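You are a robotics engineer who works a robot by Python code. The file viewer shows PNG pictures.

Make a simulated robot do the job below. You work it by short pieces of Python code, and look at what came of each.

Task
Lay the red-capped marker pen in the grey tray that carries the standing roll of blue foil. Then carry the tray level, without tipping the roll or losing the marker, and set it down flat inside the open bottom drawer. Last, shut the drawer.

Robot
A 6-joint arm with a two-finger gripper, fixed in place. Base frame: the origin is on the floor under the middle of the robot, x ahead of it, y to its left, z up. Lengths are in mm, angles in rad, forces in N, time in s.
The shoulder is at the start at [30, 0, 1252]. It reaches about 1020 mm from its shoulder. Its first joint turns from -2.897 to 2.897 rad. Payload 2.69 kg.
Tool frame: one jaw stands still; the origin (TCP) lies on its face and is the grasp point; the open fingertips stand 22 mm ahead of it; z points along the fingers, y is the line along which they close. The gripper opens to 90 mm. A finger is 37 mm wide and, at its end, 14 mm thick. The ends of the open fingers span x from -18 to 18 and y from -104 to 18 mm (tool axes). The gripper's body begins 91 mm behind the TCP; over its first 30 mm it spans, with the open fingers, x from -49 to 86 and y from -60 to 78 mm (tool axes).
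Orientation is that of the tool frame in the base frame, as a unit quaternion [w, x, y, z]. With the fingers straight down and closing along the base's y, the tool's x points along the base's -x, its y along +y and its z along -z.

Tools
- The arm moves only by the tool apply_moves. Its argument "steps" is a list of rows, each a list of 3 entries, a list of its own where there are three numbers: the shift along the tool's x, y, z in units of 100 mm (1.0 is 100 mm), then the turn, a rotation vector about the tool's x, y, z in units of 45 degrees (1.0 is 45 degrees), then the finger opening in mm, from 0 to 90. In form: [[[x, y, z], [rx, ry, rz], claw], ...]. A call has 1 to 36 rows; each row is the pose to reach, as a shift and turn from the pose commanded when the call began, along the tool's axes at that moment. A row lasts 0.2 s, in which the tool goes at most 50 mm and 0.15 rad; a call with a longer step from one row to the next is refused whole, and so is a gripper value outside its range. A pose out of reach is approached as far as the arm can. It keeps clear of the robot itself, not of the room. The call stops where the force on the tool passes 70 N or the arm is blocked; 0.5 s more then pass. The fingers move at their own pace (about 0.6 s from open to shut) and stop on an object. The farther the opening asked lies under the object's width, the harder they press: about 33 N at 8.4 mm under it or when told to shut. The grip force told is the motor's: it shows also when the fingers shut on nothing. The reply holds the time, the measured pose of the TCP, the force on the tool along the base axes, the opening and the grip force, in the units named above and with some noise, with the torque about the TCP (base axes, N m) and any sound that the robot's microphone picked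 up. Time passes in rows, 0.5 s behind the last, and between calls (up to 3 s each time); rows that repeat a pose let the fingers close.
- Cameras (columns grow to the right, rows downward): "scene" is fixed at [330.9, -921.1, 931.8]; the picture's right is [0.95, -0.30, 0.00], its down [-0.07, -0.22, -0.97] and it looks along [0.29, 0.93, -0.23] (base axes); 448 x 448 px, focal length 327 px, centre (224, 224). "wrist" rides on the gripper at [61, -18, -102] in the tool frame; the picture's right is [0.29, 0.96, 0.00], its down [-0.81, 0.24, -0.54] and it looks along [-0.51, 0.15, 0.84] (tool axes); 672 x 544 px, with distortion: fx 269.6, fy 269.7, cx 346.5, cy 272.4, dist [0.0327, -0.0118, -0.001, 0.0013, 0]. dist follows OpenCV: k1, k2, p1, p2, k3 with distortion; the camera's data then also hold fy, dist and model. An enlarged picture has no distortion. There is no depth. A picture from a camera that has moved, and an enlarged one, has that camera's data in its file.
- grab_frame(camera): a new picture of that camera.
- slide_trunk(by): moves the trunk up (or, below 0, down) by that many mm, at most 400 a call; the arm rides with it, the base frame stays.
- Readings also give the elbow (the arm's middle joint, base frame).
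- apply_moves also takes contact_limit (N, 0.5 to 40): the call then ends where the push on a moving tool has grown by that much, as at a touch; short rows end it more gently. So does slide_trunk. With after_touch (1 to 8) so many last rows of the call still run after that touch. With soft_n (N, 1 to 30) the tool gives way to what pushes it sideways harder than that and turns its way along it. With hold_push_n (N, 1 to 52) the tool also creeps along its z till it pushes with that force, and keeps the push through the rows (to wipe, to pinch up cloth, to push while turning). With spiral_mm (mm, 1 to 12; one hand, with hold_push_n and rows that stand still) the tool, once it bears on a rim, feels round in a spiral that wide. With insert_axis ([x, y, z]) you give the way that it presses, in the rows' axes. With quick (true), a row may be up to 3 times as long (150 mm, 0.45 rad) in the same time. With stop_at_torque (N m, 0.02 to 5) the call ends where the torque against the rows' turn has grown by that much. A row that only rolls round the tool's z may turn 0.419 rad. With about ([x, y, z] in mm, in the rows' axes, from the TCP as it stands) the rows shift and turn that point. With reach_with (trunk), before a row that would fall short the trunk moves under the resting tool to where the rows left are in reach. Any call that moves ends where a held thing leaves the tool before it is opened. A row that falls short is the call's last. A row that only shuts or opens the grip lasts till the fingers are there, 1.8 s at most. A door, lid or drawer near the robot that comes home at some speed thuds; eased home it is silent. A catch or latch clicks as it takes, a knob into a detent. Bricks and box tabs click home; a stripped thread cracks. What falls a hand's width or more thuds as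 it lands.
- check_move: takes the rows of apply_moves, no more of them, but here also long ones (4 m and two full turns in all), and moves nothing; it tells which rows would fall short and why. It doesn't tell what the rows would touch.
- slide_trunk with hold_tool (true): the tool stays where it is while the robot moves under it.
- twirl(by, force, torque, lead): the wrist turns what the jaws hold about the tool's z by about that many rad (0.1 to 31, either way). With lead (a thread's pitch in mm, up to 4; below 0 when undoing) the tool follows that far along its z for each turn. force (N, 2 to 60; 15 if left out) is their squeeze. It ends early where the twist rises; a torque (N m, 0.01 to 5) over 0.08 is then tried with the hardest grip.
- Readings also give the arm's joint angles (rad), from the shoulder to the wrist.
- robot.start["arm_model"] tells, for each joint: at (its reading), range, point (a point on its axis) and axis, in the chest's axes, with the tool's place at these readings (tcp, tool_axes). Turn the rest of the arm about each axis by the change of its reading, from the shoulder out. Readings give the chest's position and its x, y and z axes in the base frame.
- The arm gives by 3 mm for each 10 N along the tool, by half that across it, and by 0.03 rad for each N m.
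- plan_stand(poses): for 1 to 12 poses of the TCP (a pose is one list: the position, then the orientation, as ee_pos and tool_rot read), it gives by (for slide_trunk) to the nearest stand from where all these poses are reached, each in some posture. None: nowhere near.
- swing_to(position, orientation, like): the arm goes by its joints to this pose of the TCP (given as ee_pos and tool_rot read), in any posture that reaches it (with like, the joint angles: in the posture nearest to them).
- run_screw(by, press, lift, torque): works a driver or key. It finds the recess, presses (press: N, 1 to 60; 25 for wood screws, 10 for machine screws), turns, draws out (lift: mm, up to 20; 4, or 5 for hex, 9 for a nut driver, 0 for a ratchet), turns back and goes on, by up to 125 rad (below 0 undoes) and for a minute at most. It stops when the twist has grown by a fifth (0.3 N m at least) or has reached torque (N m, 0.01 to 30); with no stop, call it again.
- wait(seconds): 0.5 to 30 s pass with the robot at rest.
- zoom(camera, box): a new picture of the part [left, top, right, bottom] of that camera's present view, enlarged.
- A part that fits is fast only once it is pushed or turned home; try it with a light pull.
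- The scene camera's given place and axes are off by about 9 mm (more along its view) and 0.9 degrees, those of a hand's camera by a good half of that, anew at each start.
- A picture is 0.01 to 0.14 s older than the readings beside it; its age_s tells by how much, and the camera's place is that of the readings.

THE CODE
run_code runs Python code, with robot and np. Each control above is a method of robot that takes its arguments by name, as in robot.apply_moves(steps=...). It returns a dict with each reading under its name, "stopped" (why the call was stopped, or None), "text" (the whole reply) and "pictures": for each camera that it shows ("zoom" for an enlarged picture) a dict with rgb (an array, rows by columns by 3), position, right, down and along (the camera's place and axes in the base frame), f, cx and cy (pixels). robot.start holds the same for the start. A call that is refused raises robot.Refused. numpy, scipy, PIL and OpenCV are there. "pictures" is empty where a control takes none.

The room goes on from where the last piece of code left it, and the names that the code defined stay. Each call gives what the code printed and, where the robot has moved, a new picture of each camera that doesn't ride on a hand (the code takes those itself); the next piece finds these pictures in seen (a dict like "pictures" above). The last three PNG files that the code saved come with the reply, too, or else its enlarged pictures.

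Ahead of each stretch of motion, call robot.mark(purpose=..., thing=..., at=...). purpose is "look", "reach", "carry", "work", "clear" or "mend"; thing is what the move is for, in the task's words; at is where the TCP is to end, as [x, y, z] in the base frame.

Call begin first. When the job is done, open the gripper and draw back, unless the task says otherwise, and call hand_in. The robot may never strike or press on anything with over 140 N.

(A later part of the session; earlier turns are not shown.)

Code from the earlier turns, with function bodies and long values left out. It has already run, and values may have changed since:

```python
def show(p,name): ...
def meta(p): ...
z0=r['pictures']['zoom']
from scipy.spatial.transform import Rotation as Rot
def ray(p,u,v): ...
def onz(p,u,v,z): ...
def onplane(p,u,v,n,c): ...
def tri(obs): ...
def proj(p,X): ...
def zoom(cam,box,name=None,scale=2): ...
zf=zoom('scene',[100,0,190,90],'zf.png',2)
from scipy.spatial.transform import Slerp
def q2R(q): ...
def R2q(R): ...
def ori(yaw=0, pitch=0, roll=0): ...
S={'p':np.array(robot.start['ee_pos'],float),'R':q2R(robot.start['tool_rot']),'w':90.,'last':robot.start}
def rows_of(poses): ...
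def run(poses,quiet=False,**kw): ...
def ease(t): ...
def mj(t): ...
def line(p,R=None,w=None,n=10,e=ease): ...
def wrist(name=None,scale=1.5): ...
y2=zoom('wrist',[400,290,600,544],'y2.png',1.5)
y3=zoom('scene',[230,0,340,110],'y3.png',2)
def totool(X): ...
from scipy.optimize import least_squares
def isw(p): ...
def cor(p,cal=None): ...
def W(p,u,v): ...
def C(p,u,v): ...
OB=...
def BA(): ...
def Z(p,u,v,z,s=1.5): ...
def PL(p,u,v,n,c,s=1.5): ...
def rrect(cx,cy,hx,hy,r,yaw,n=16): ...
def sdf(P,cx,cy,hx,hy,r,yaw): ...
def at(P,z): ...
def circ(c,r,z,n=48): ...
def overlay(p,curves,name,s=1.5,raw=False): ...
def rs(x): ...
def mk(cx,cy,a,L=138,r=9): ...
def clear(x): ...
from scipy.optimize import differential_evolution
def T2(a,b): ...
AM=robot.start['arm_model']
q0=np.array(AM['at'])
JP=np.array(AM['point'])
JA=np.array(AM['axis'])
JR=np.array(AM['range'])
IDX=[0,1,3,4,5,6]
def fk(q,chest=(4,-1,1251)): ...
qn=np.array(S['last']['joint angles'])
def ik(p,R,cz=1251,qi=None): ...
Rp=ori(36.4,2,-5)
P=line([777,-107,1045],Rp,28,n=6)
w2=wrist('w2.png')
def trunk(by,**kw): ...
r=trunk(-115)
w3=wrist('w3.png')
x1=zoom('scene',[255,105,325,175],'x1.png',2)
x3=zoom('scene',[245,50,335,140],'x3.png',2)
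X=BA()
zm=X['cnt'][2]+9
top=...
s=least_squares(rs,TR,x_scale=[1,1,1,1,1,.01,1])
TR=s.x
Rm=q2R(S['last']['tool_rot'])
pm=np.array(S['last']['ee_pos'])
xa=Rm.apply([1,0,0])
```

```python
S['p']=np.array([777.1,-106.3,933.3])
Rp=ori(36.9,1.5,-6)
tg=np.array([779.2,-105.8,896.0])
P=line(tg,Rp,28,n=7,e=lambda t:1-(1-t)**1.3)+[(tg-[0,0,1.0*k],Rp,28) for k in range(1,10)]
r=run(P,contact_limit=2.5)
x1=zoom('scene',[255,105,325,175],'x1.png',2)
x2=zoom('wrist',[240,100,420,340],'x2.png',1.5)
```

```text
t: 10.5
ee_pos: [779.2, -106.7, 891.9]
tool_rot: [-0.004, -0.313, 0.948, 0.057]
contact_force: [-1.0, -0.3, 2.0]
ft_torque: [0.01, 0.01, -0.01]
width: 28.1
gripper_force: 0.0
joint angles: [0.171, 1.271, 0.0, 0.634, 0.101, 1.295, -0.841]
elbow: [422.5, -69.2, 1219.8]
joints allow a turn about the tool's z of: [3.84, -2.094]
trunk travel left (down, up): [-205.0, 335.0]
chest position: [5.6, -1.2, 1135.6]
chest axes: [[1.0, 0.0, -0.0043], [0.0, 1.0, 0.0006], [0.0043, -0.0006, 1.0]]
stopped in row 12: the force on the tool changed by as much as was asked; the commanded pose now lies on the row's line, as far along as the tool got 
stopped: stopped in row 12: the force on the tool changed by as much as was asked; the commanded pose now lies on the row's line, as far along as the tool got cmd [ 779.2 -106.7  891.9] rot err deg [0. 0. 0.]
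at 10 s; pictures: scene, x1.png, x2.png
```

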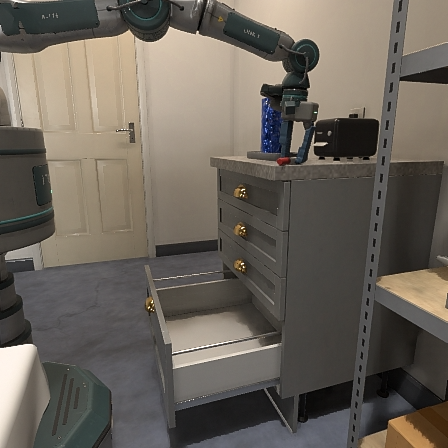

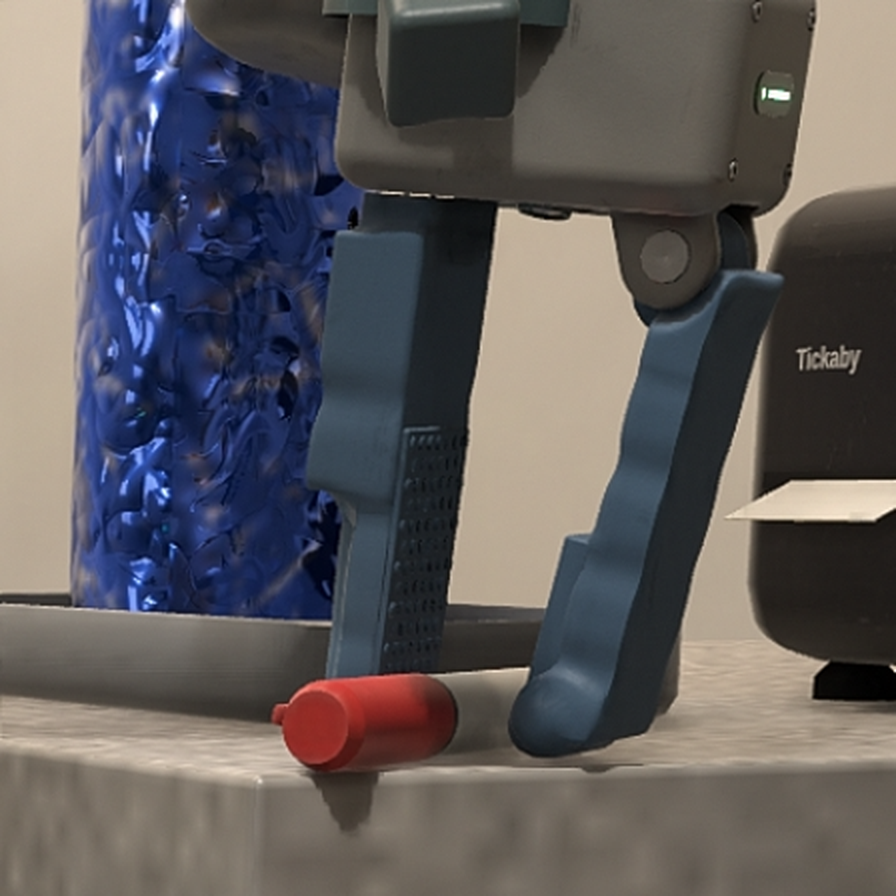

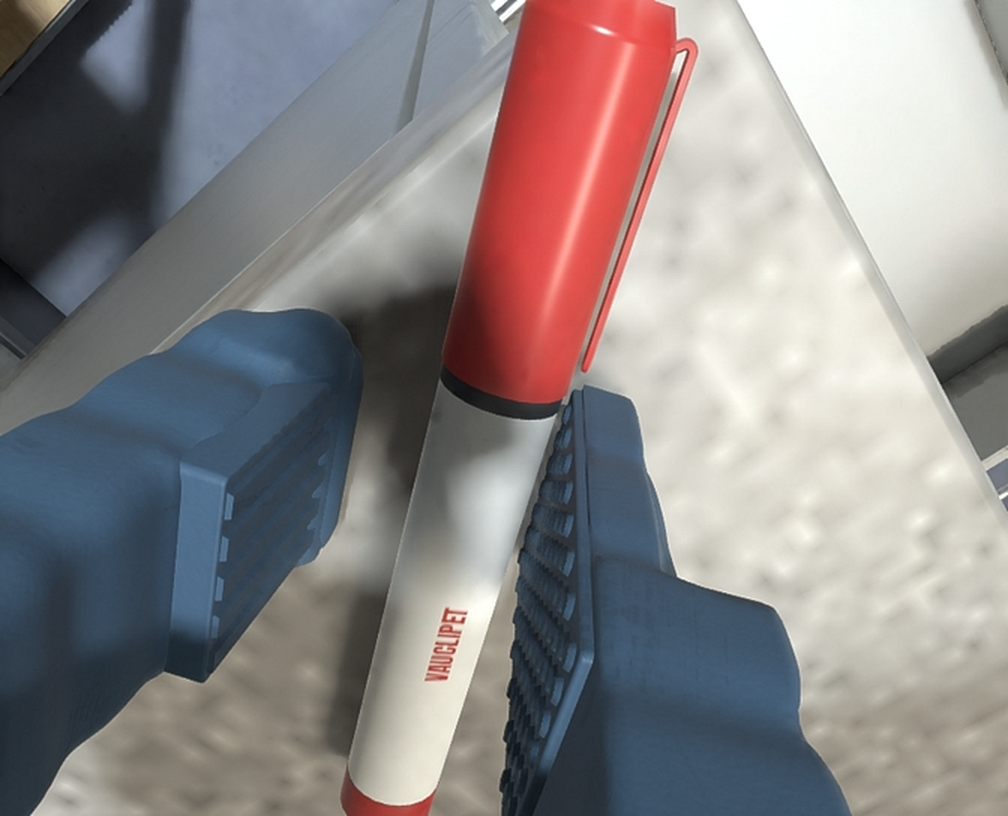

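```python
S['R']=Rp;S['p']=np.array([779.2,-106.5,891.6])
r=run([(S['p'],Rp,w) for w in (19,12.5,12.5)])
x1=zoom('scene',[255,105,325,175],'x1.png',2)
x2=zoom('wrist',[220,70,450,370],'x2.png',1.5)
# gripper outline from the earlier side view
print([totool(PL(x3,u,v,xa,xa@pm,2)) for u,v in[(133,268),(150,195),(230,400),(290,455),(343,185),(630,195),(358,240),(615,245),(337,360),(360,0),(650,0)]])
print([totool(PL(x3,u,v,xa,xa@pm+28,2)) for u,v in[(350,515),(655,530),(665,335)]],totool(PL(x3,705,520,xa,xa@pm-28,2)))
```

```text
t: 11.4
ee_pos: [779.2, -106.4, 891.9]
tool_rot: [-0.003, -0.314, 0.948, 0.055]
contact_force: [-1.1, -0.6, 2.9]
mean force: [-0.08, -0.53, 2.04]
ft_torque: [-0.04, 0.04, -0.03]
width: 15.2
gripper_force: 9.6
joint angles: [0.171, 1.264, 0.0, 0.648, 0.099, 1.283, -0.841]
elbow: [423.9, -67.8, 1219.4]
joints allow a turn about the tool's z of: [3.84, -2.094]
trunk travel left (down, up): [-205.0, 335.0]
chest position: [5.5, -1.4, 1135.6]
chest axes: [[1.0, -0.0001, -0.0042], [0.0001, 1.0, 0.0008], [0.0042, -0.0008, 1.0]] 
stopped: None cmd [ 779.2 -106.5  891.6] rot err deg [ 0.17 -0.07 -0.18]
[array([   0. ,  104.5, -157.4]), array([   0. ,  100.9, -175.4]), array([   0. ,   71.2, -124. ]), array([   0. ,   51.6, -110.3]), array([   0. ,   43.2, -175.9]), array([   0. ,  -36. , -171.1]), array([   0. ,   37.4, -162.7]), array([   0. ,  -33.6, -159.8]), array([   0. ,   40.3, -133.8]), array([   0. ,   43.3, -219.1]), array([   0. ,  -35.2, -214.3])]
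[array([ 28. ,  18. , -94.2]), array([ 28. , -64.4, -92.2]), array([  28. ,  -60.9, -136.1])] [-28.  -55.  -97.5]
at 11 s; pictures: scene, x1.png, x2.png
```

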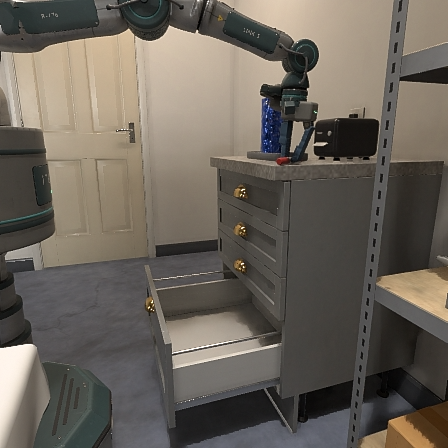

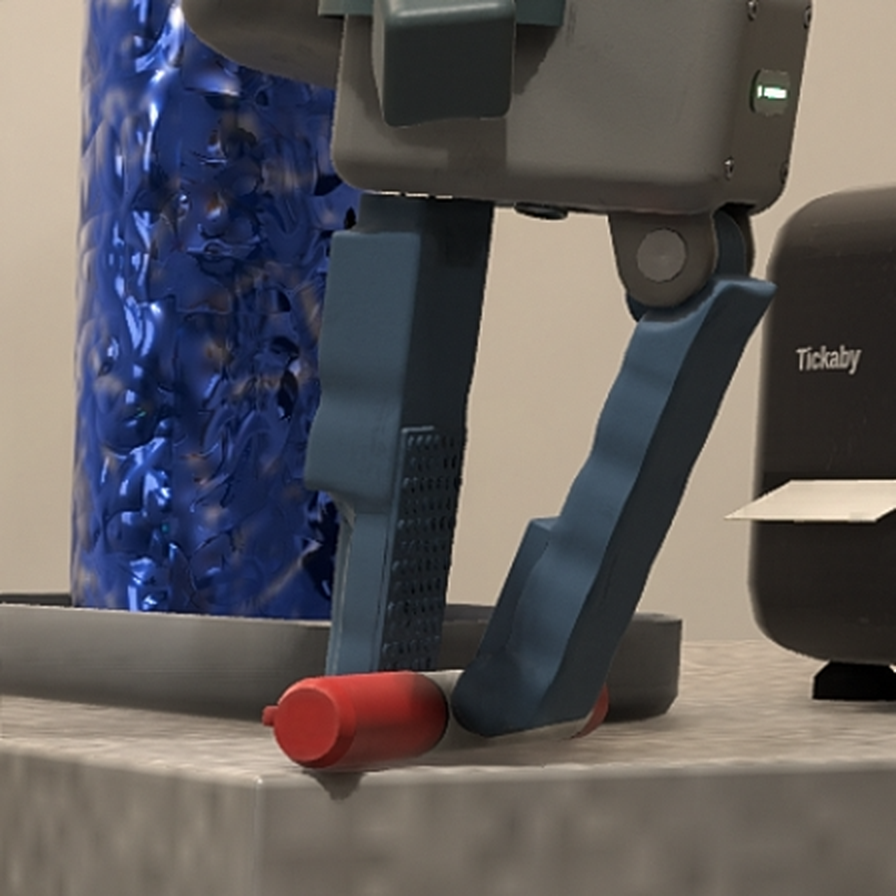

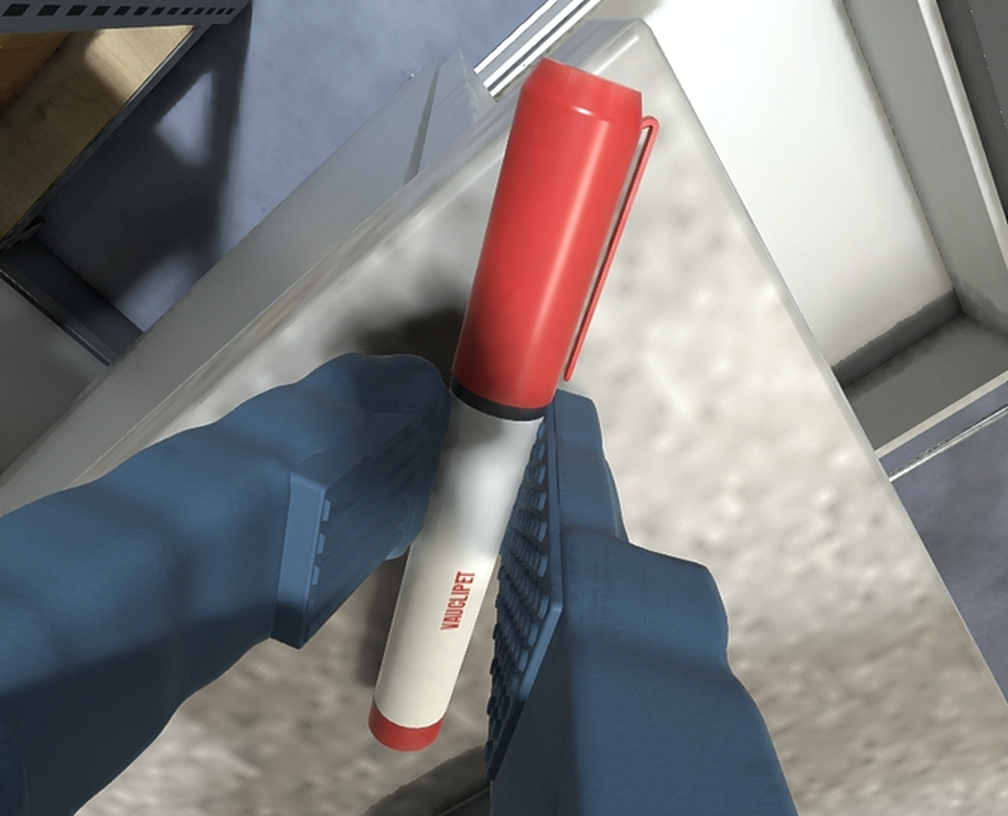

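```python
def toolcam(p,pos,R):
    p=cor(p);q=dict(p);q['position']=R.inv().apply(p['position']-np.array(pos))
    for k in('right','down','along'):q[k]=R.inv().apply(p[k])
    return q
c0=toolcam(zf,robot.start['ee_pos'],q2R(robot.start['tool_rot']));c1=toolcam(y3,[714.8,-150.1,1041.2],q2R([-0.001,-0.132,0.991,0.001]));c2=toolcam(x3,pm,Rm)
print('bracket screw',tri([C(c1,172,280),C(c2,161,294)]),'bulge',tri([C(c1,250,360),C(c2,230,400)]))
for yy in(-30,0,50): print(yy,[onplane(c0,u/2,v/2,[0,1,0],yy).round(0) for u,v in[(608,55),(588,110),(490,100),(205,20)]])
def boxpts(x,y,z,n=7):
    g=np.stack(np.meshgrid(np.linspace(*x,n),np.linspace(*y,n),np.linspace(*z,n)),-1).reshape(-1,3);return g
GP=np.vstack([boxpts((-32,32),(-66,24),(-140,-91)),boxpts((-58,86),(-40,25),(-150,-105)),boxpts((-35,35),(20,78),(-150,-105)),boxpts((-35,35),(20,106),(-182,-142)),boxpts((-19,19),(0,21),(-91,-30)),boxpts((-19,19),(0,9),(-30,22))]+[circ((0,2),44,z) for z in range(-240,-119,20)]+[boxpts((-19,19),(-45-22*t,-18-22*t),(12-95*t,12-95*t),3) for t in np.linspace(0,1,6)])
ROLL=X['roll'][:2].copy()
def rollclear(p,R):
    G=R.apply(GP)+p;d=np.linalg.norm(G[:,:2]-ROLL,axis=1)-40;dz=np.maximum(G[:,2]-1074,0);return np.where(dz>0,np.hypot(np.maximum(d,0),dz),d).min()
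s=differential_evolution(lambda x:-clear(x),[(820,900),(10,90),(20,85)],seed=0,maxiter=80);print(s.x.round(1),-s.fun)
for c in ([858,42,60],[858,42,62],[857,40,60],[859,43,63],[857,41,58]):
    P_=mk(c[0],c[1],np.radians(c[2]));d=-sdf(P_,*TR[:6])-2.5;print(c,d[P_[:,1]<40].min().round(1),d[P_[:,1]>40].min().round(1),(np.linalg.norm(P_-ROLL,axis=1)-40).min().round(1))
cT=toolcam(x2,S['last']['ee_pos'],q2R(S['last']['tool_rot']))
print('marker in tool',onz(cT,594/1.5,75/1.5,10),onz(cT,403/1.5,742/1.5,11))
MC=np.array([-3,-8.3,11.8])
for pit,rol in[(4,10),(6,8),(7,8),(8,7),(8,10),(10,6),(10,9)]:
    R=ori(61,pit,rol);p=np.array([858,42,882+69*np.sin(np.radians(pit-1.5))])-R.apply(MC)
    q,e=ik(p,R,1136);print(pit,rol,p.round(1),rollclear(p,R).round(1),q.round(2),round(e,1),ik(p+[0,0,35],R,1136)[0][3].round(2))
```

```text
bracket screw (array([   7.8,   90.3, -150.4]), [0.6, 0.6]) bulge (array([ -12.7,   77.2, -126.7]), [1.9, 1.9])
-30 [array([-41., -30., -85.]), array([-37., -30., -76.]), array([-20., -30., -76.]), array([ 27., -30., -83.])]
0 [array([-45.,   0., -96.]), array([-41.,   0., -86.]), array([-23.,   0., -86.]), array([ 26.,   0., -93.])]
50 [array([ -53.,   50., -114.]), array([ -48.,   50., -104.]), array([ -29.,   50., -104.]), array([  24.,   50., -111.])]
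[858.3  42.7  60.3] 6.914454270136915
[858, 42, 60] 6.2 6.9 7.6
[858, 42, 62] 5.9 8.8 5.6
[857, 40, 60] 4.0 7.9 8.6
[859, 43, 63] 6.8 8.7 4.4
[857, 41, 58] 4.4 6.1 9.8
marker in tool [66.66752226 -9.03350598 10.        ] [-70.48992184  -8.80475973  11.        ]
4 10 [847.2  43.6 895. ] -2.3 [-0.06  1.33  0.    0.53 -0.04  1.1  -0.99] 0.0 0.52
6 8 [847.4  43.1 897.6] 1.9 [-0.05  1.35  0.    0.49  0.02  1.14 -1.03] 0.0 0.48
7 8 [847.3  42.9 898.7] 4.1 [-0.04  1.33  0.    0.52  0.04  1.11 -1.04] 0.0 0.51
8 7 [847.4  42.6 900. ] 6.3 [-0.04  1.34  0.    0.5   0.06  1.13 -1.06] 0.0 0.49
8 10 [846.9  42.9 899.5] 6.2 [-0.04  1.27  0.    0.65  0.04  1.01 -1.05] 0.0 0.64
10 6 [847.3  42.2 902.4] 10.8 [-0.02  1.33  0.    0.51  0.11  1.13 -1.09] 0.0 0.5
10 9 [846.9  42.4 901.9] 10.5 [-0.03  1.26  0.    0.66  0.09  1.   -1.09] 0.0 0.65
at 11 s; pictures: none, as the robot has not moved
```

```python
print('lens',tri([C(c0,552,80),C(c2,515,548)]))
GP=np.vstack([boxpts((-32,32),(-66,24),(-140,-91)),boxpts((30,86),(-40,5),(-150,-95)),boxpts((-50,-23),(-15,35),(-140,-89)),boxpts((-35,35),(20,78),(-150,-105)),boxpts((-35,35),(20,106),(-182,-142)),boxpts((-19,19),(0,21),(-91,-30)),boxpts((-19,19),(0,9),(-30,22))]+[circ((0,2),44,z) for z in range(-240,-119,20)]+[boxpts((-19,19),(-45-22*t,-18-22*t),(12-95*t,12-95*t),3) for t in np.linspace(0,1,6)])
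Rq=ori(60.5,8.5,8);pq=np.array([858.3,42,882+69*np.sin(np.radians(7))])-Rq.apply(MC);print(pq,rollclear(pq,Rq))
def bez(pts,t):
    pts=[np.array(p,float) for p in pts]
    while len(pts)>1: pts=[a+(b-a)*t for a,b in zip(pts[:-1],pts[1:])]
    return pts[0]
def curve(ctrl,R=None,w=None,n=12,r0=0.15,r1=1.0,w0=0,w1=1,e=ease):
    R=S['R'] if R is None else R; w=S['w'] if w is None else w
    sl=Slerp([0,1],Rot.concatenate([S['R'],R]));out=[]
    for i in range(1,n+1):
        t=i/n
        out.append((bez([S['p']]+list(ctrl),e(t)),sl(ease(np.clip((t-r0)/(r1-r0),0,1))),S['w']+(w-S['w'])*np.clip((t-w0)/(w1-w0),0,1)))
    return out
hov=pq+[-2,-4,34]
P=curve([S['p']+[0,0,65],hov+[-8,-18,22],hov],Rq,None,n=13,r0=.2,r1=.9)
ok=True
for p,R,w in P:
    M=R.apply([[66,-8.5,11],[-71,-8.5,11]])+p;c=rollclear(p,R);ok&=c>7
    print(p.round(0),round(c),(M[:,2]-9).round(0),sdf(M,*TR[:6]).round(0))
t=robot.check_move(steps=rows_of(P))['text'];print(t)
if ok and t.startswith('every'):
    robot.mark(purpose='carry',thing='red-capped marker pen',at=[float(v) for v in pq.round(0)])
    r=run(P)
    w4=wrist();overlay(w4,[at(rrect(*TR[:6]),TR[6]),circ(ROLL,40,873),at(mk(858.3,42,np.radians(60.5)),881)],'w4.png')
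    x1=zoom('scene',[235,65,335,165],'x1.png',2)
```

```text
lens (array([-34.8,  -0.4, -90.1]), [0.3, 0.3])
[847.46652285  42.71632868 900.37154692] 12.306886535259821
[ 779. -106.  895.] 147 [872. 876.] [153.  39.]
[ 780. -105.  903.] 146 [881. 884.] [152.  37.]
[ 782. -100.  914.] 141 [892. 896.] [146.  32.]
[787. -90. 926.] 132 [903. 908.] [135.  20.]
[794. -73. 936.] 121 [912. 920.] [118.   1.]
[804. -52. 943.] 106 [918. 928.] [ 95. -23.]
[815. -29. 947.] 82 [921. 934.] [ 70. -39.]
[825.  -6. 947.] 59 [920. 936.] [ 45. -32.]
[834.  13. 945.] 40 [918. 936.] [ 24. -27.]
[840.  26. 942.] 28 [914. 933.] [  9. -23.]
[843.  34. 938.] 21 [910. 930.] [ -0. -22.]
[845.  38. 935.] 18 [907. 927.] [ -5. -20.]
[845.  39. 934.] 17 [906. 926.] [ -6. -20.]
every row is in reach
t: 14.7
ee_pos: [844.9, 39.2, 936.1]
tool_rot: [0.1, -0.506, 0.857, -0.021]
contact_force: [0.2, 0.4, -0.4]
ft_torque: [-0.01, -0.01, 0.0]
width: 15.2
gripper_force: 9.2
joint angles: [-0.031, 1.213, 0.0, 0.646, 0.066, 1.082, -1.059]
elbow: [422.7, 13.8, 1239.4]
joints allow a turn about the tool's z of: [4.014, -1.92]
trunk travel left (down, up): [-205.0, 335.0]
chest position: [4.8, -0.2, 1134.5]
chest axes: [[1.0, 0.0, -0.0046], [0.0, 1.0, -0.0001], [0.0046, 0.0001, 1.0]] 
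stopped: None cmd [845.5  38.7 934.4] rot err deg [0.24 0.   0.05]
at 15 s; pictures: scene, w4.png, x1.png
```

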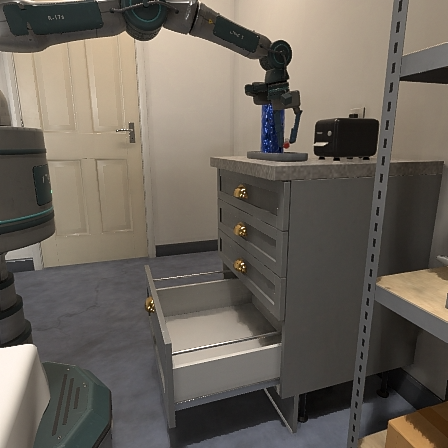

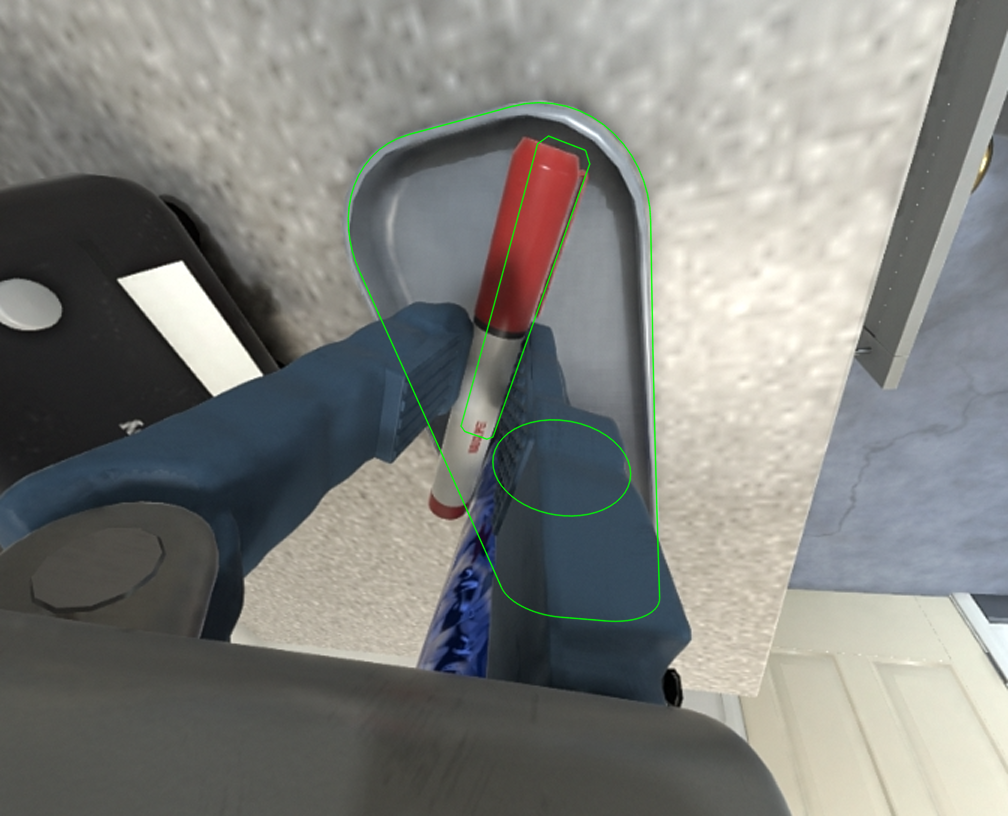

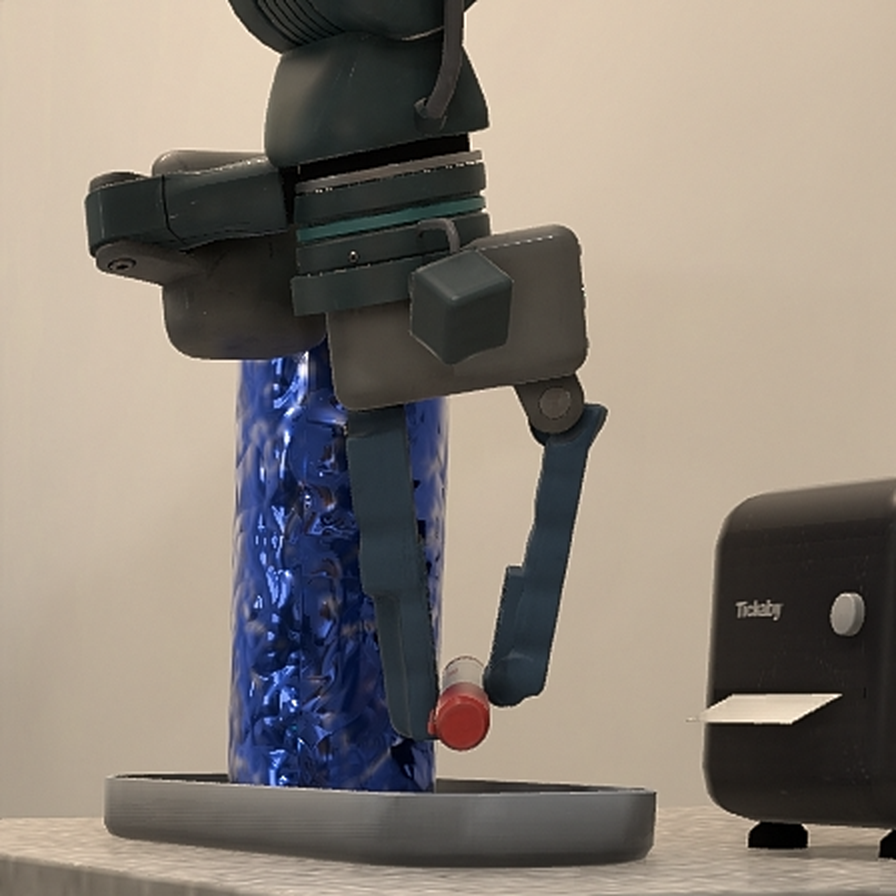

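```python
v1=zoom('wrist',[220,50,450,240],'v1.png',1.5)
v2=zoom('wrist',[240,220,460,450],'v2.png',1.5)
v3=zoom('scene',[265,125,310,170],'v3.png',2)
Rm4=q2R(S['last']['tool_rot']);pm4=np.array(S['last']['ee_pos']);c4=toolcam(x1,pm4,Rm4)
print([onplane(c4,u/2,v/2,[1,0,0],10).round(1) for u,v in[(506,567),(486,672),(484,688),(490,702),(505,708),(525,700),(543,692),(548,660),(396,735),(437,738),(436,690),(420,560)]])
```

```text
[array([ 10. , -25.9, -32.1]), array([ 10. , -15.9,   2.1]), array([ 10. , -14.8,   7.4]), array([ 10. , -16.3,  12.5]), array([ 10. , -21.2,  15.3]), array([ 10. , -28.3,  13.5]), array([ 10. , -34.6,  11.7]), array([ 10. , -37.2,   1.1]), array([10. , 17. , 19.3]), array([10. ,  3. , 22.3]), array([10. ,  1.6,  5.8]), array([ 10. ,   2.6, -38.8])]
at 15 s; pictures: v1.png, v2.png, v3.png
```

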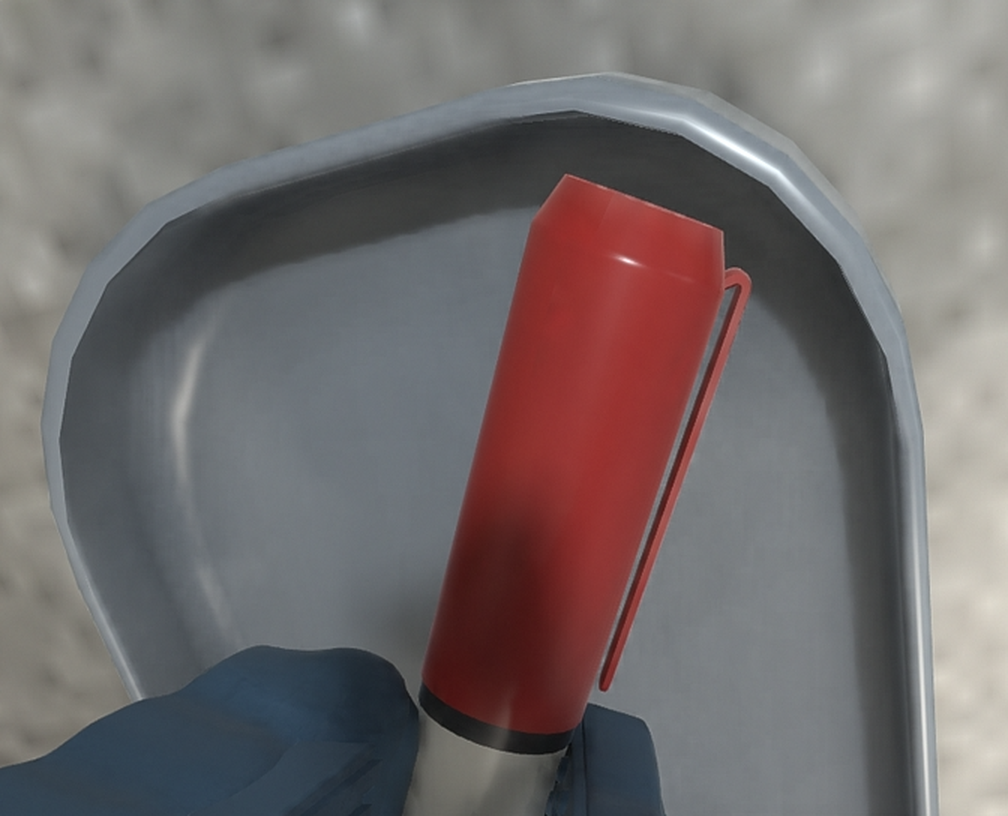

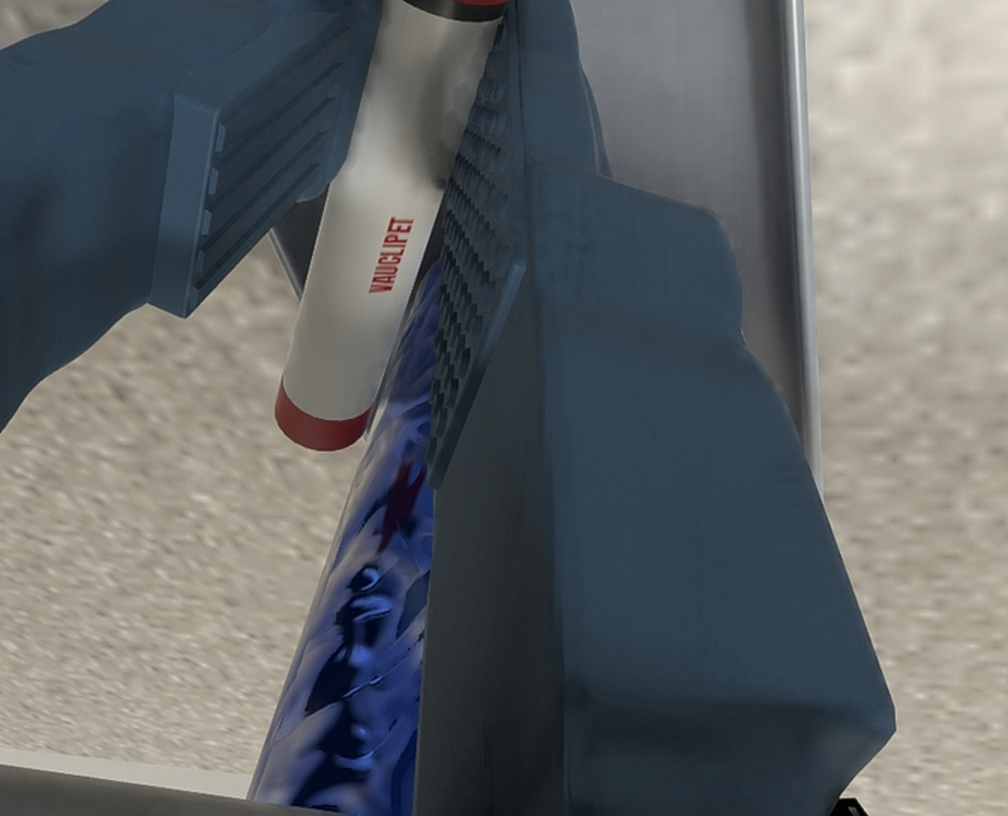

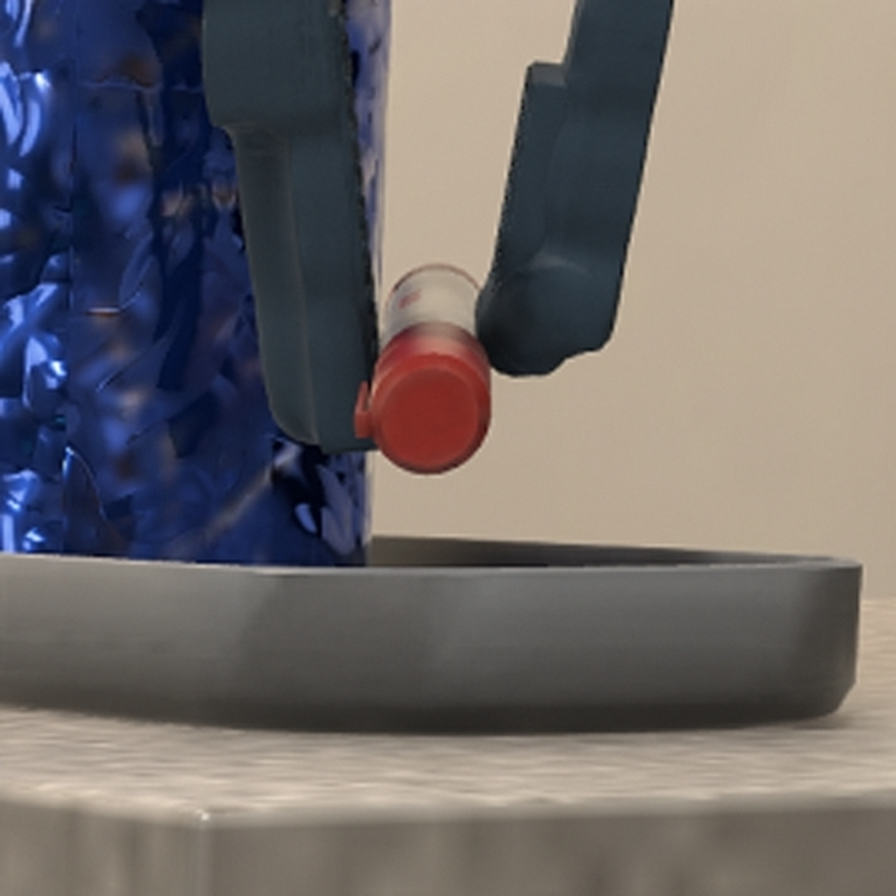

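```python
Rq2=ori(60.5,7.5,8)
tg=np.array([848.0,42.4,900.5]);print(rollclear(tg,Rq2))
P=line(tg,Rq2,None,n=7,e=lambda t:1-(1-t)**1.3)+[(tg-[0,0,1.2*k],Rq2,S['w']) for k in range(1,6)]
r=run(P,contact_limit=2)
w5=wrist('w5.png')
x1=zoom('scene',[235,65,335,165],'x1.png',2)
```

```text
10.714826376435951
t: 17.6
ee_pos: [848.7, 41.7, 899.0]
tool_rot: [0.094, -0.508, 0.856, -0.027]
contact_force: [0.3, -1.2, -0.2]
ft_torque: [0.0, -0.08, 0.05]
width: 14.5
gripper_force: 9.1
joint angles: [-0.04, 1.285, 0.0, 0.593, 0.047, 1.068, -1.047]
elbow: [430.3, 18.9, 1212.4]
joints allow a turn about the tool's z of: [4.014, -1.92]
trunk travel left (down, up): [-205.0, 335.0]
chest position: [4.8, -0.2, 1134.5]
chest axes: [[1.0, 0.0, -0.0046], [0.0, 1.0, -0.0001], [0.0046, 0.0001, 1.0]]
stopped in row 12: the force on the tool changed by as much as was asked; the commanded pose now lies on the row's line, as far along as the tool got 
stopped: stopped in row 12: the force on the tool changed by as much as was asked; the commanded pose now lies on the row's line, as far along as the tool got cmd [848.7  41.7 899. ] rot err deg [0. 0. 0.]
at 18 s; pictures: scene, w5.png, x1.png
```

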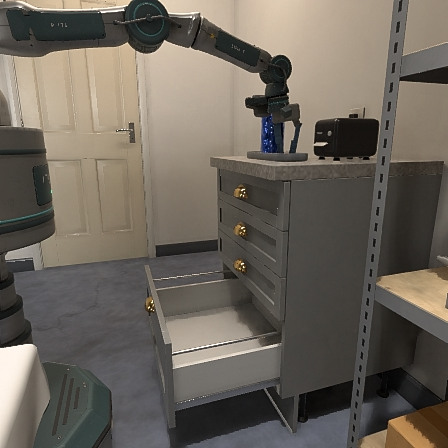

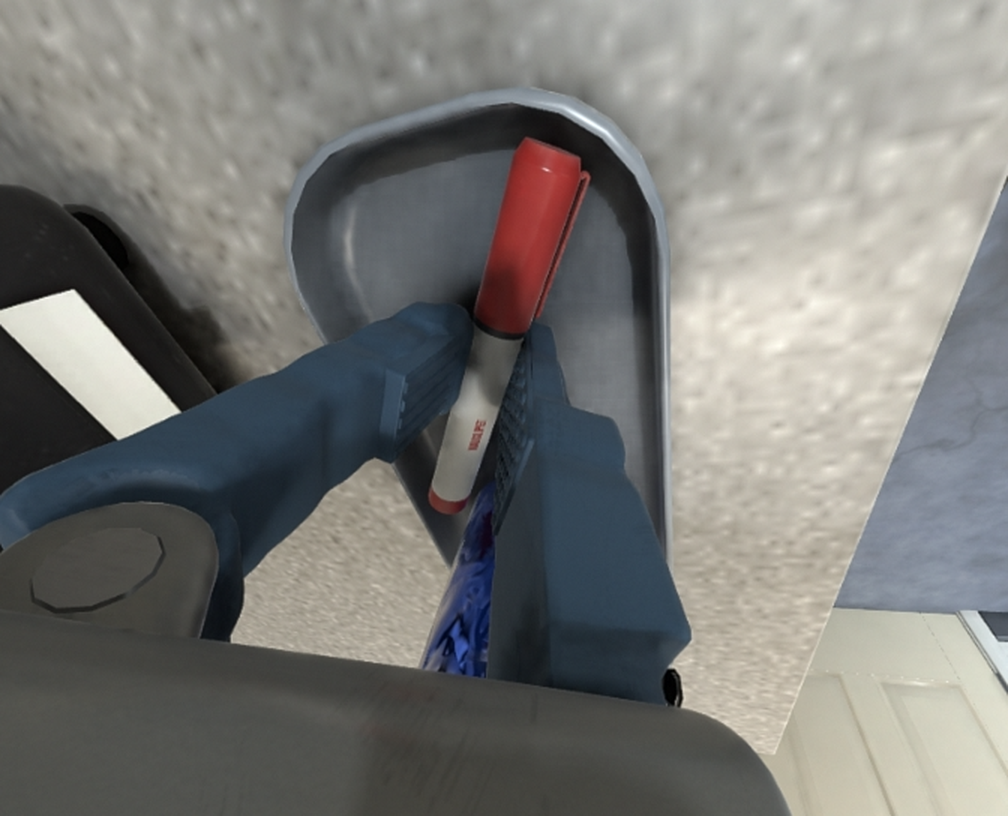

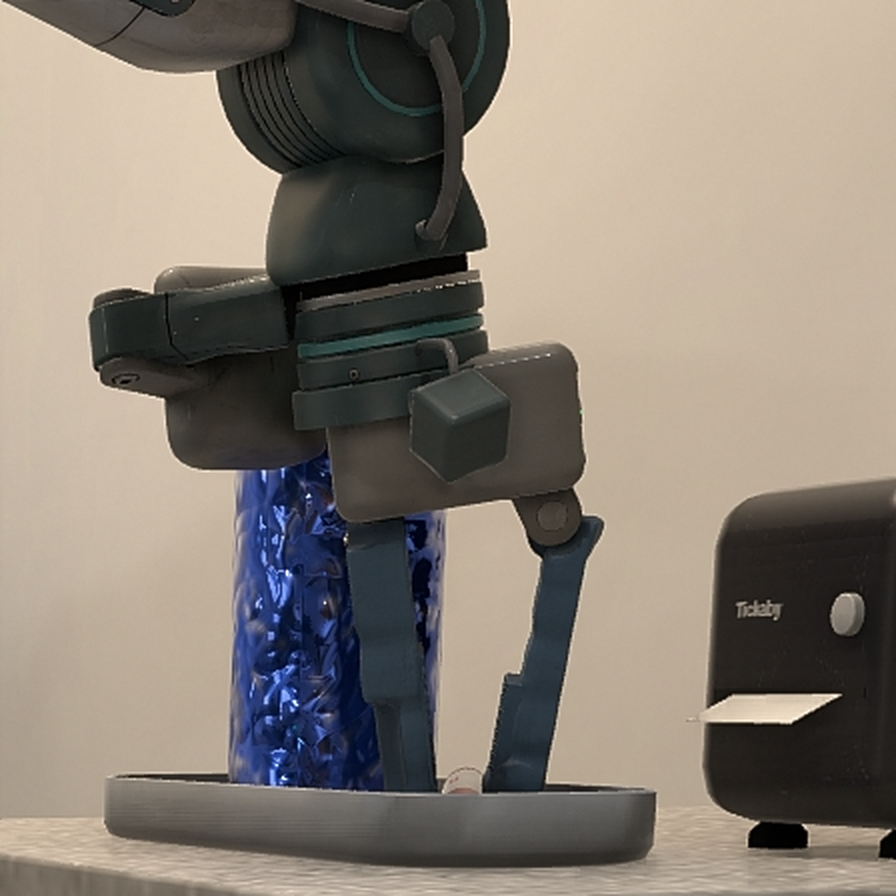

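```python
S['R']=Rq2;S['p']=np.array([848.2,42.2,897.5])
Rg=ori(89.7,0,0);pre=np.array([797,54,926.])
P0=[(S['p'],Rq2,w) for w in (18,23,23)]
S['w']=23
P1=curve([S['p']+[-6,-3,42],pre+[14,-12,12],pre],Rg,14,n=10,r0=.2,r1=1,w0=.4,w1=.9)
for p,R,w in P1: print(p.round(0),round(rollclear(p,R)),round(w),ik(p,R,1135)[0][3].round(2))
t=robot.check_move(steps=rows_of(P0+P1))['text'];print(t)
if t.startswith('every') and min(rollclear(p,R) for p,R,w in P1)>8:
    robot.mark(purpose='clear',thing='red-capped marker pen',at=[848,42,899])
    r=run(P0,quiet=True);print(r['width'],r['stopped'])
    w6=wrist('w6.png')
    robot.mark(purpose='reach',thing='grey tray',at=[800,57,892])
    r=run(P1)
    w7=wrist();overlay(w7,[at(rrect(*TR[:6]),TR[6]),circ(ROLL,40,873)],'w7.png')
    x1=zoom('scene',[225,65,325,165],'x1.png',2)
```

```text
[848.  42. 901.] 11 23 0.54
[846.  41. 909.] 13 23 0.57
[841.  41. 919.] 15 23 0.6
[834.  41. 927.] 18 23 0.62
[826.  42. 932.] 20 21 0.63
[816.  45. 933.] 18 19 0.64
[808.  47. 932.] 16 18 0.64
[802.  51. 929.] 15 16 0.63
[798.  53. 927.] 15 14 0.61
[797.  54. 926.] 15 14 0.61
every row is in reach
22.9 None
t: 21.0
ee_pos: [797.8, 55.0, 927.7]
tool_rot: [0.0, -0.706, 0.708, 0.0]
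contact_force: [-0.1, 0.1, 0.3]
ft_torque: [-0.01, 0.0, -0.02]
width: 13.8
gripper_force: 0.1
joint angles: [-0.072, 1.21, 0.0, 0.661, 0.0, 1.264, -1.496]
elbow: [421.1, 28.3, 1240.5]
joints allow a turn about the tool's z of: [4.363, -1.396]
trunk travel left (down, up): [-205.0, 335.0]
chest position: [4.8, 0.0, 1134.5]
chest axes: [[1.0, 0.0, -0.0046], [0.0, 1.0, -0.0003], [0.0046, 0.0003, 1.0]] 
stopped: None cmd [797.  54. 926.] rot err deg [ 0.   -0.    0.14]
at 21 s; pictures: scene, w6.png, w7.png, x1.png
```

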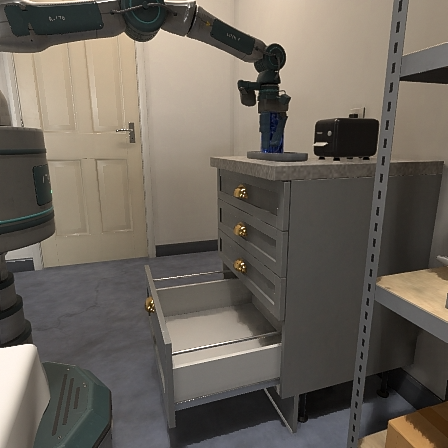

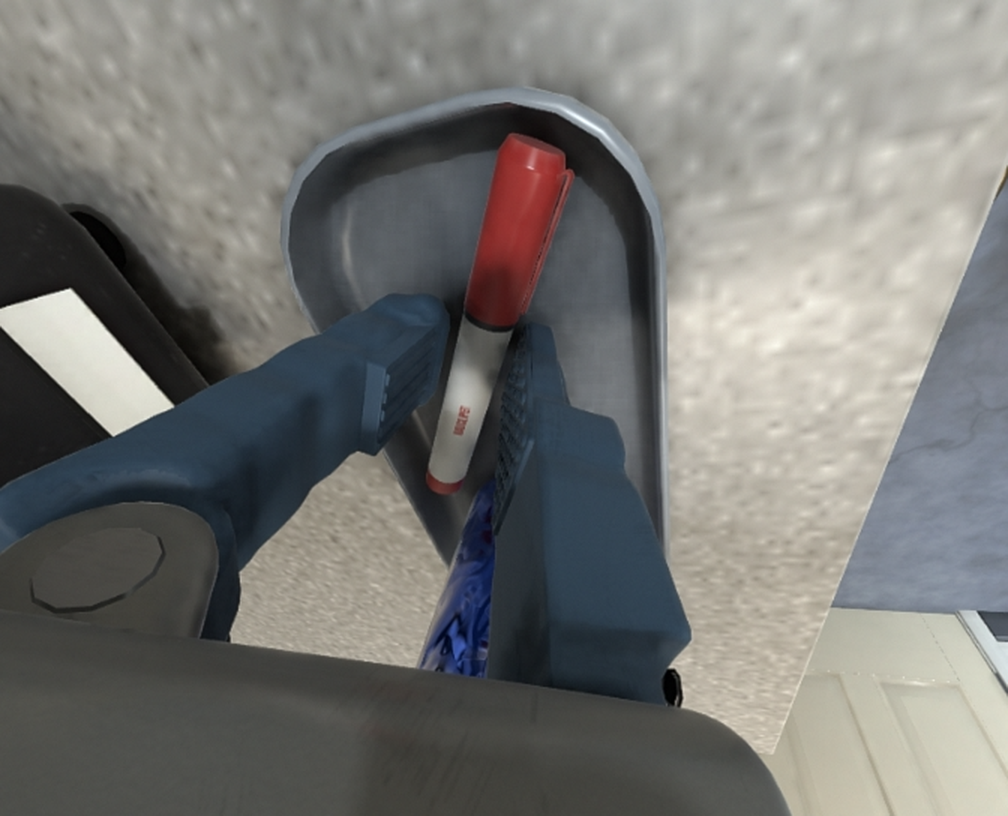

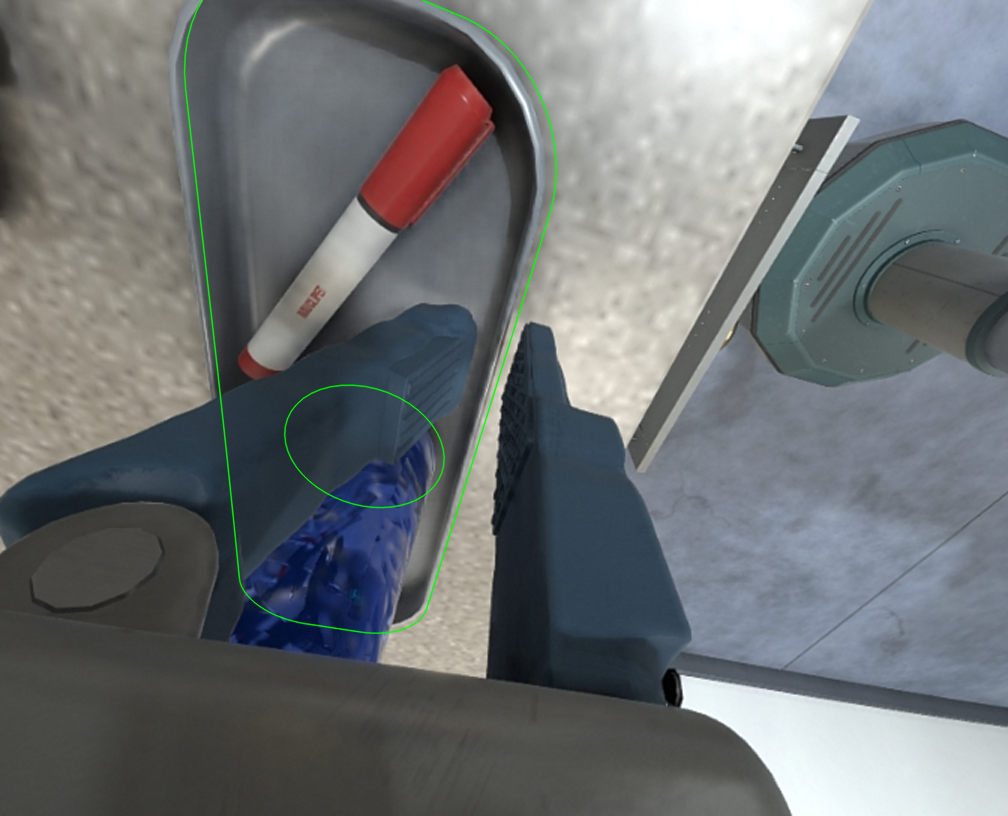

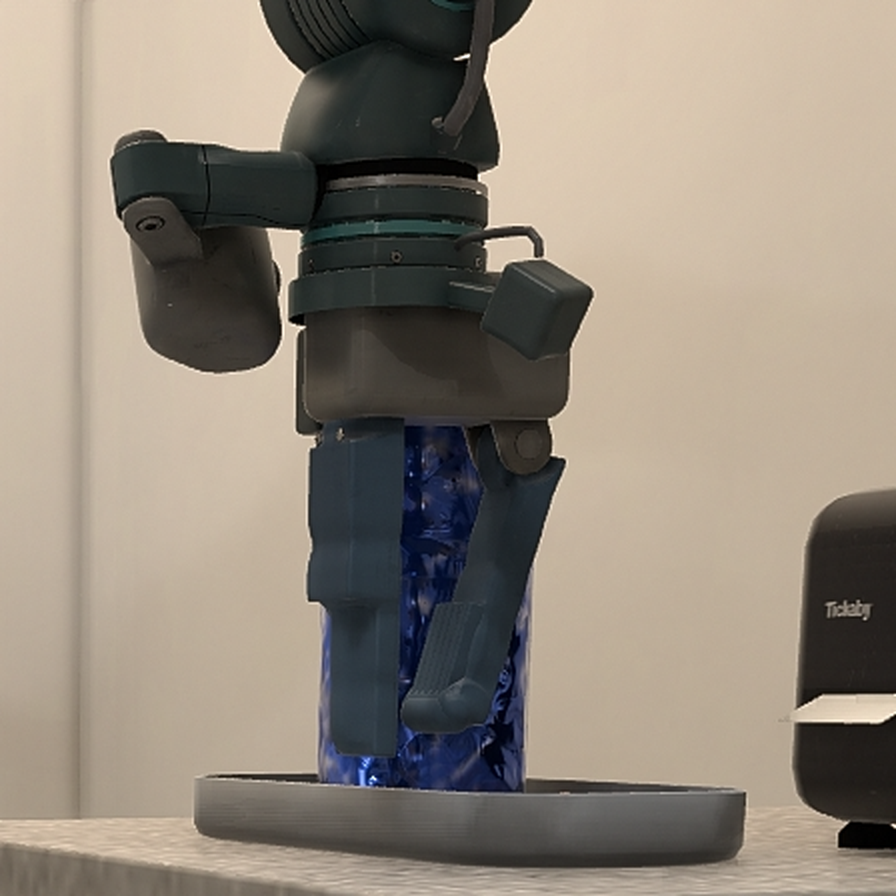

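```python
v1=zoom('wrist',[240,100,420,440],'v1.png',1.5)
print('marker',Z(w7,475,88,882),Z(w7,250,367,882))
print('far end',Z(w7,396,624,894),Z(w7,420,612,894),'back',Z(w7,170,70,894),Z(w7,212,395,894))
for z in (900,950,1000):print('roll sil',Z(w7,378,660,z),Z(w7,232,640,z),Z(w7,365,464,z),Z(w7,430,470,z))
pm7=np.array(S['last']['ee_pos']);Rm7=q2R(S['last']['tool_rot'])
# roll centre from vertical tangent planes
def tang(p,u,v,s):
    o,d=ray(cor(p),u/s,v/s);n=np.array([-d[1],d[0]]);n/=np.linalg.norm(n);return n,n@o[:2]
TT=[tang(w7,378,660,1.5),tang(w7,415,530,1.5),tang(w7,365,464,1.5),tang(w7,300,527,1.5),tang(v2,252,795,1.5),tang(v2,345,500,1.5),tang(z0,169,57,1),tang(z0,267,55,1),tang(y2,755,735,1.5),tang(y2,560,375,1.5),tang(y2,405,595,1.5)]
s=least_squares(lambda x:[abs(n@x[:2]-c)-x[2] for n,c in TT],[853,140,40],loss='soft_l1');print(s.x,np.round(s.fun,1))
```

```text
marker [831.6502705  -18.62210176 882.        ] [902.45670333  99.61420422 882.        ]
far end [817.90400284 257.19751193 894.        ] [805.42632583 239.92201349 894.        ] back [910.59612251   2.21794915 894.        ] [911.14707992 109.23510281 894.        ]
roll sil [823.70352752 291.75250714 900.        ] [913.55960187 291.88959878 900.        ] [846.97913362 123.31557241 900.        ] [818.89151107 118.67104999 900.        ]
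roll sil [820.28727888 182.74313423 950.        ] [877.54202195 182.83048666 950.        ] [835.11809423  75.41802025 950.        ] [817.22114487  72.45861055 950.        ]
roll sil [ 816.87103024   73.73376132 1000.        ] [ 841.52444203   73.77137454 1000.        ] [ 823.25705484   27.52046809 1000.        ] [ 815.55077867   26.24617111 1000.        ]
[859.57544695 149.28749229  40.5242328 ] [ -0.2  -0.  -34.5 -34.3   0.6   1.6   1.3  -1.8  -0.2   0.8   0.7]
at 21 s; pictures: v1.png
```

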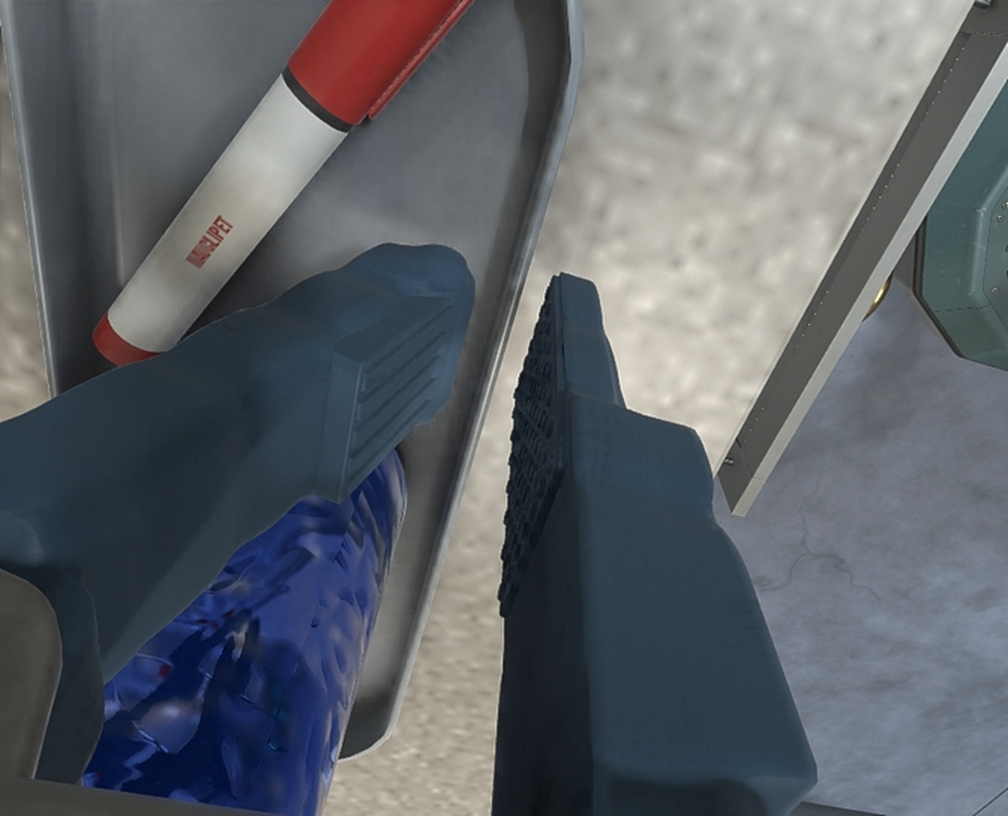

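```python
c7=toolcam(v1,pm7,Rm7);zt=pm7[2]-894
print('outer',[onz(c7,u/1.5,v/1.5,zt).round(1) for u,v in[(578,95),(528,265),(440,570),(397,715)]])
print('inner',[onz(c7,u/1.5,v/1.5,zt).round(1) for u,v in[(566,85),(513,262),(430,570),(388,712)]])
print('pad',[onplane(c7,u/1.5,v/1.5,[1,0,0],x).round(1) for u,v,x in[(553,278,17),(559,476,17),(502,615,-17)]])
ROLL=np.array([855,142.]);print([(y,round(rollclear(np.array([801,y,892]),Rg),1)) for y in(55,57,60,62)])
```

```text
outer [array([49.3, -5.6, 33.7]), array([12.7, -5.5, 33.7]), array([-89. ,  -4.9,  33.7]), array([-167.6,   -4.8,   33.7])]
inner [array([50.3, -8.4, 33.7]), array([12.4, -9. , 33.7]), array([-89.8,  -7.8,  33.7]), array([-166.7,   -8.3,   33.7])]
pad [array([17. , -1. , 18.2]), array([ 17. ,  -1. , -47.4]), array([-17. ,   0.4, -40.6])]
[(55, np.float64(13.6)), (57, np.float64(12.3)), (60, np.float64(10.3)), (62, np.float64(8.4))]
at 21 s; pictures: none, as the robot has not moved
```

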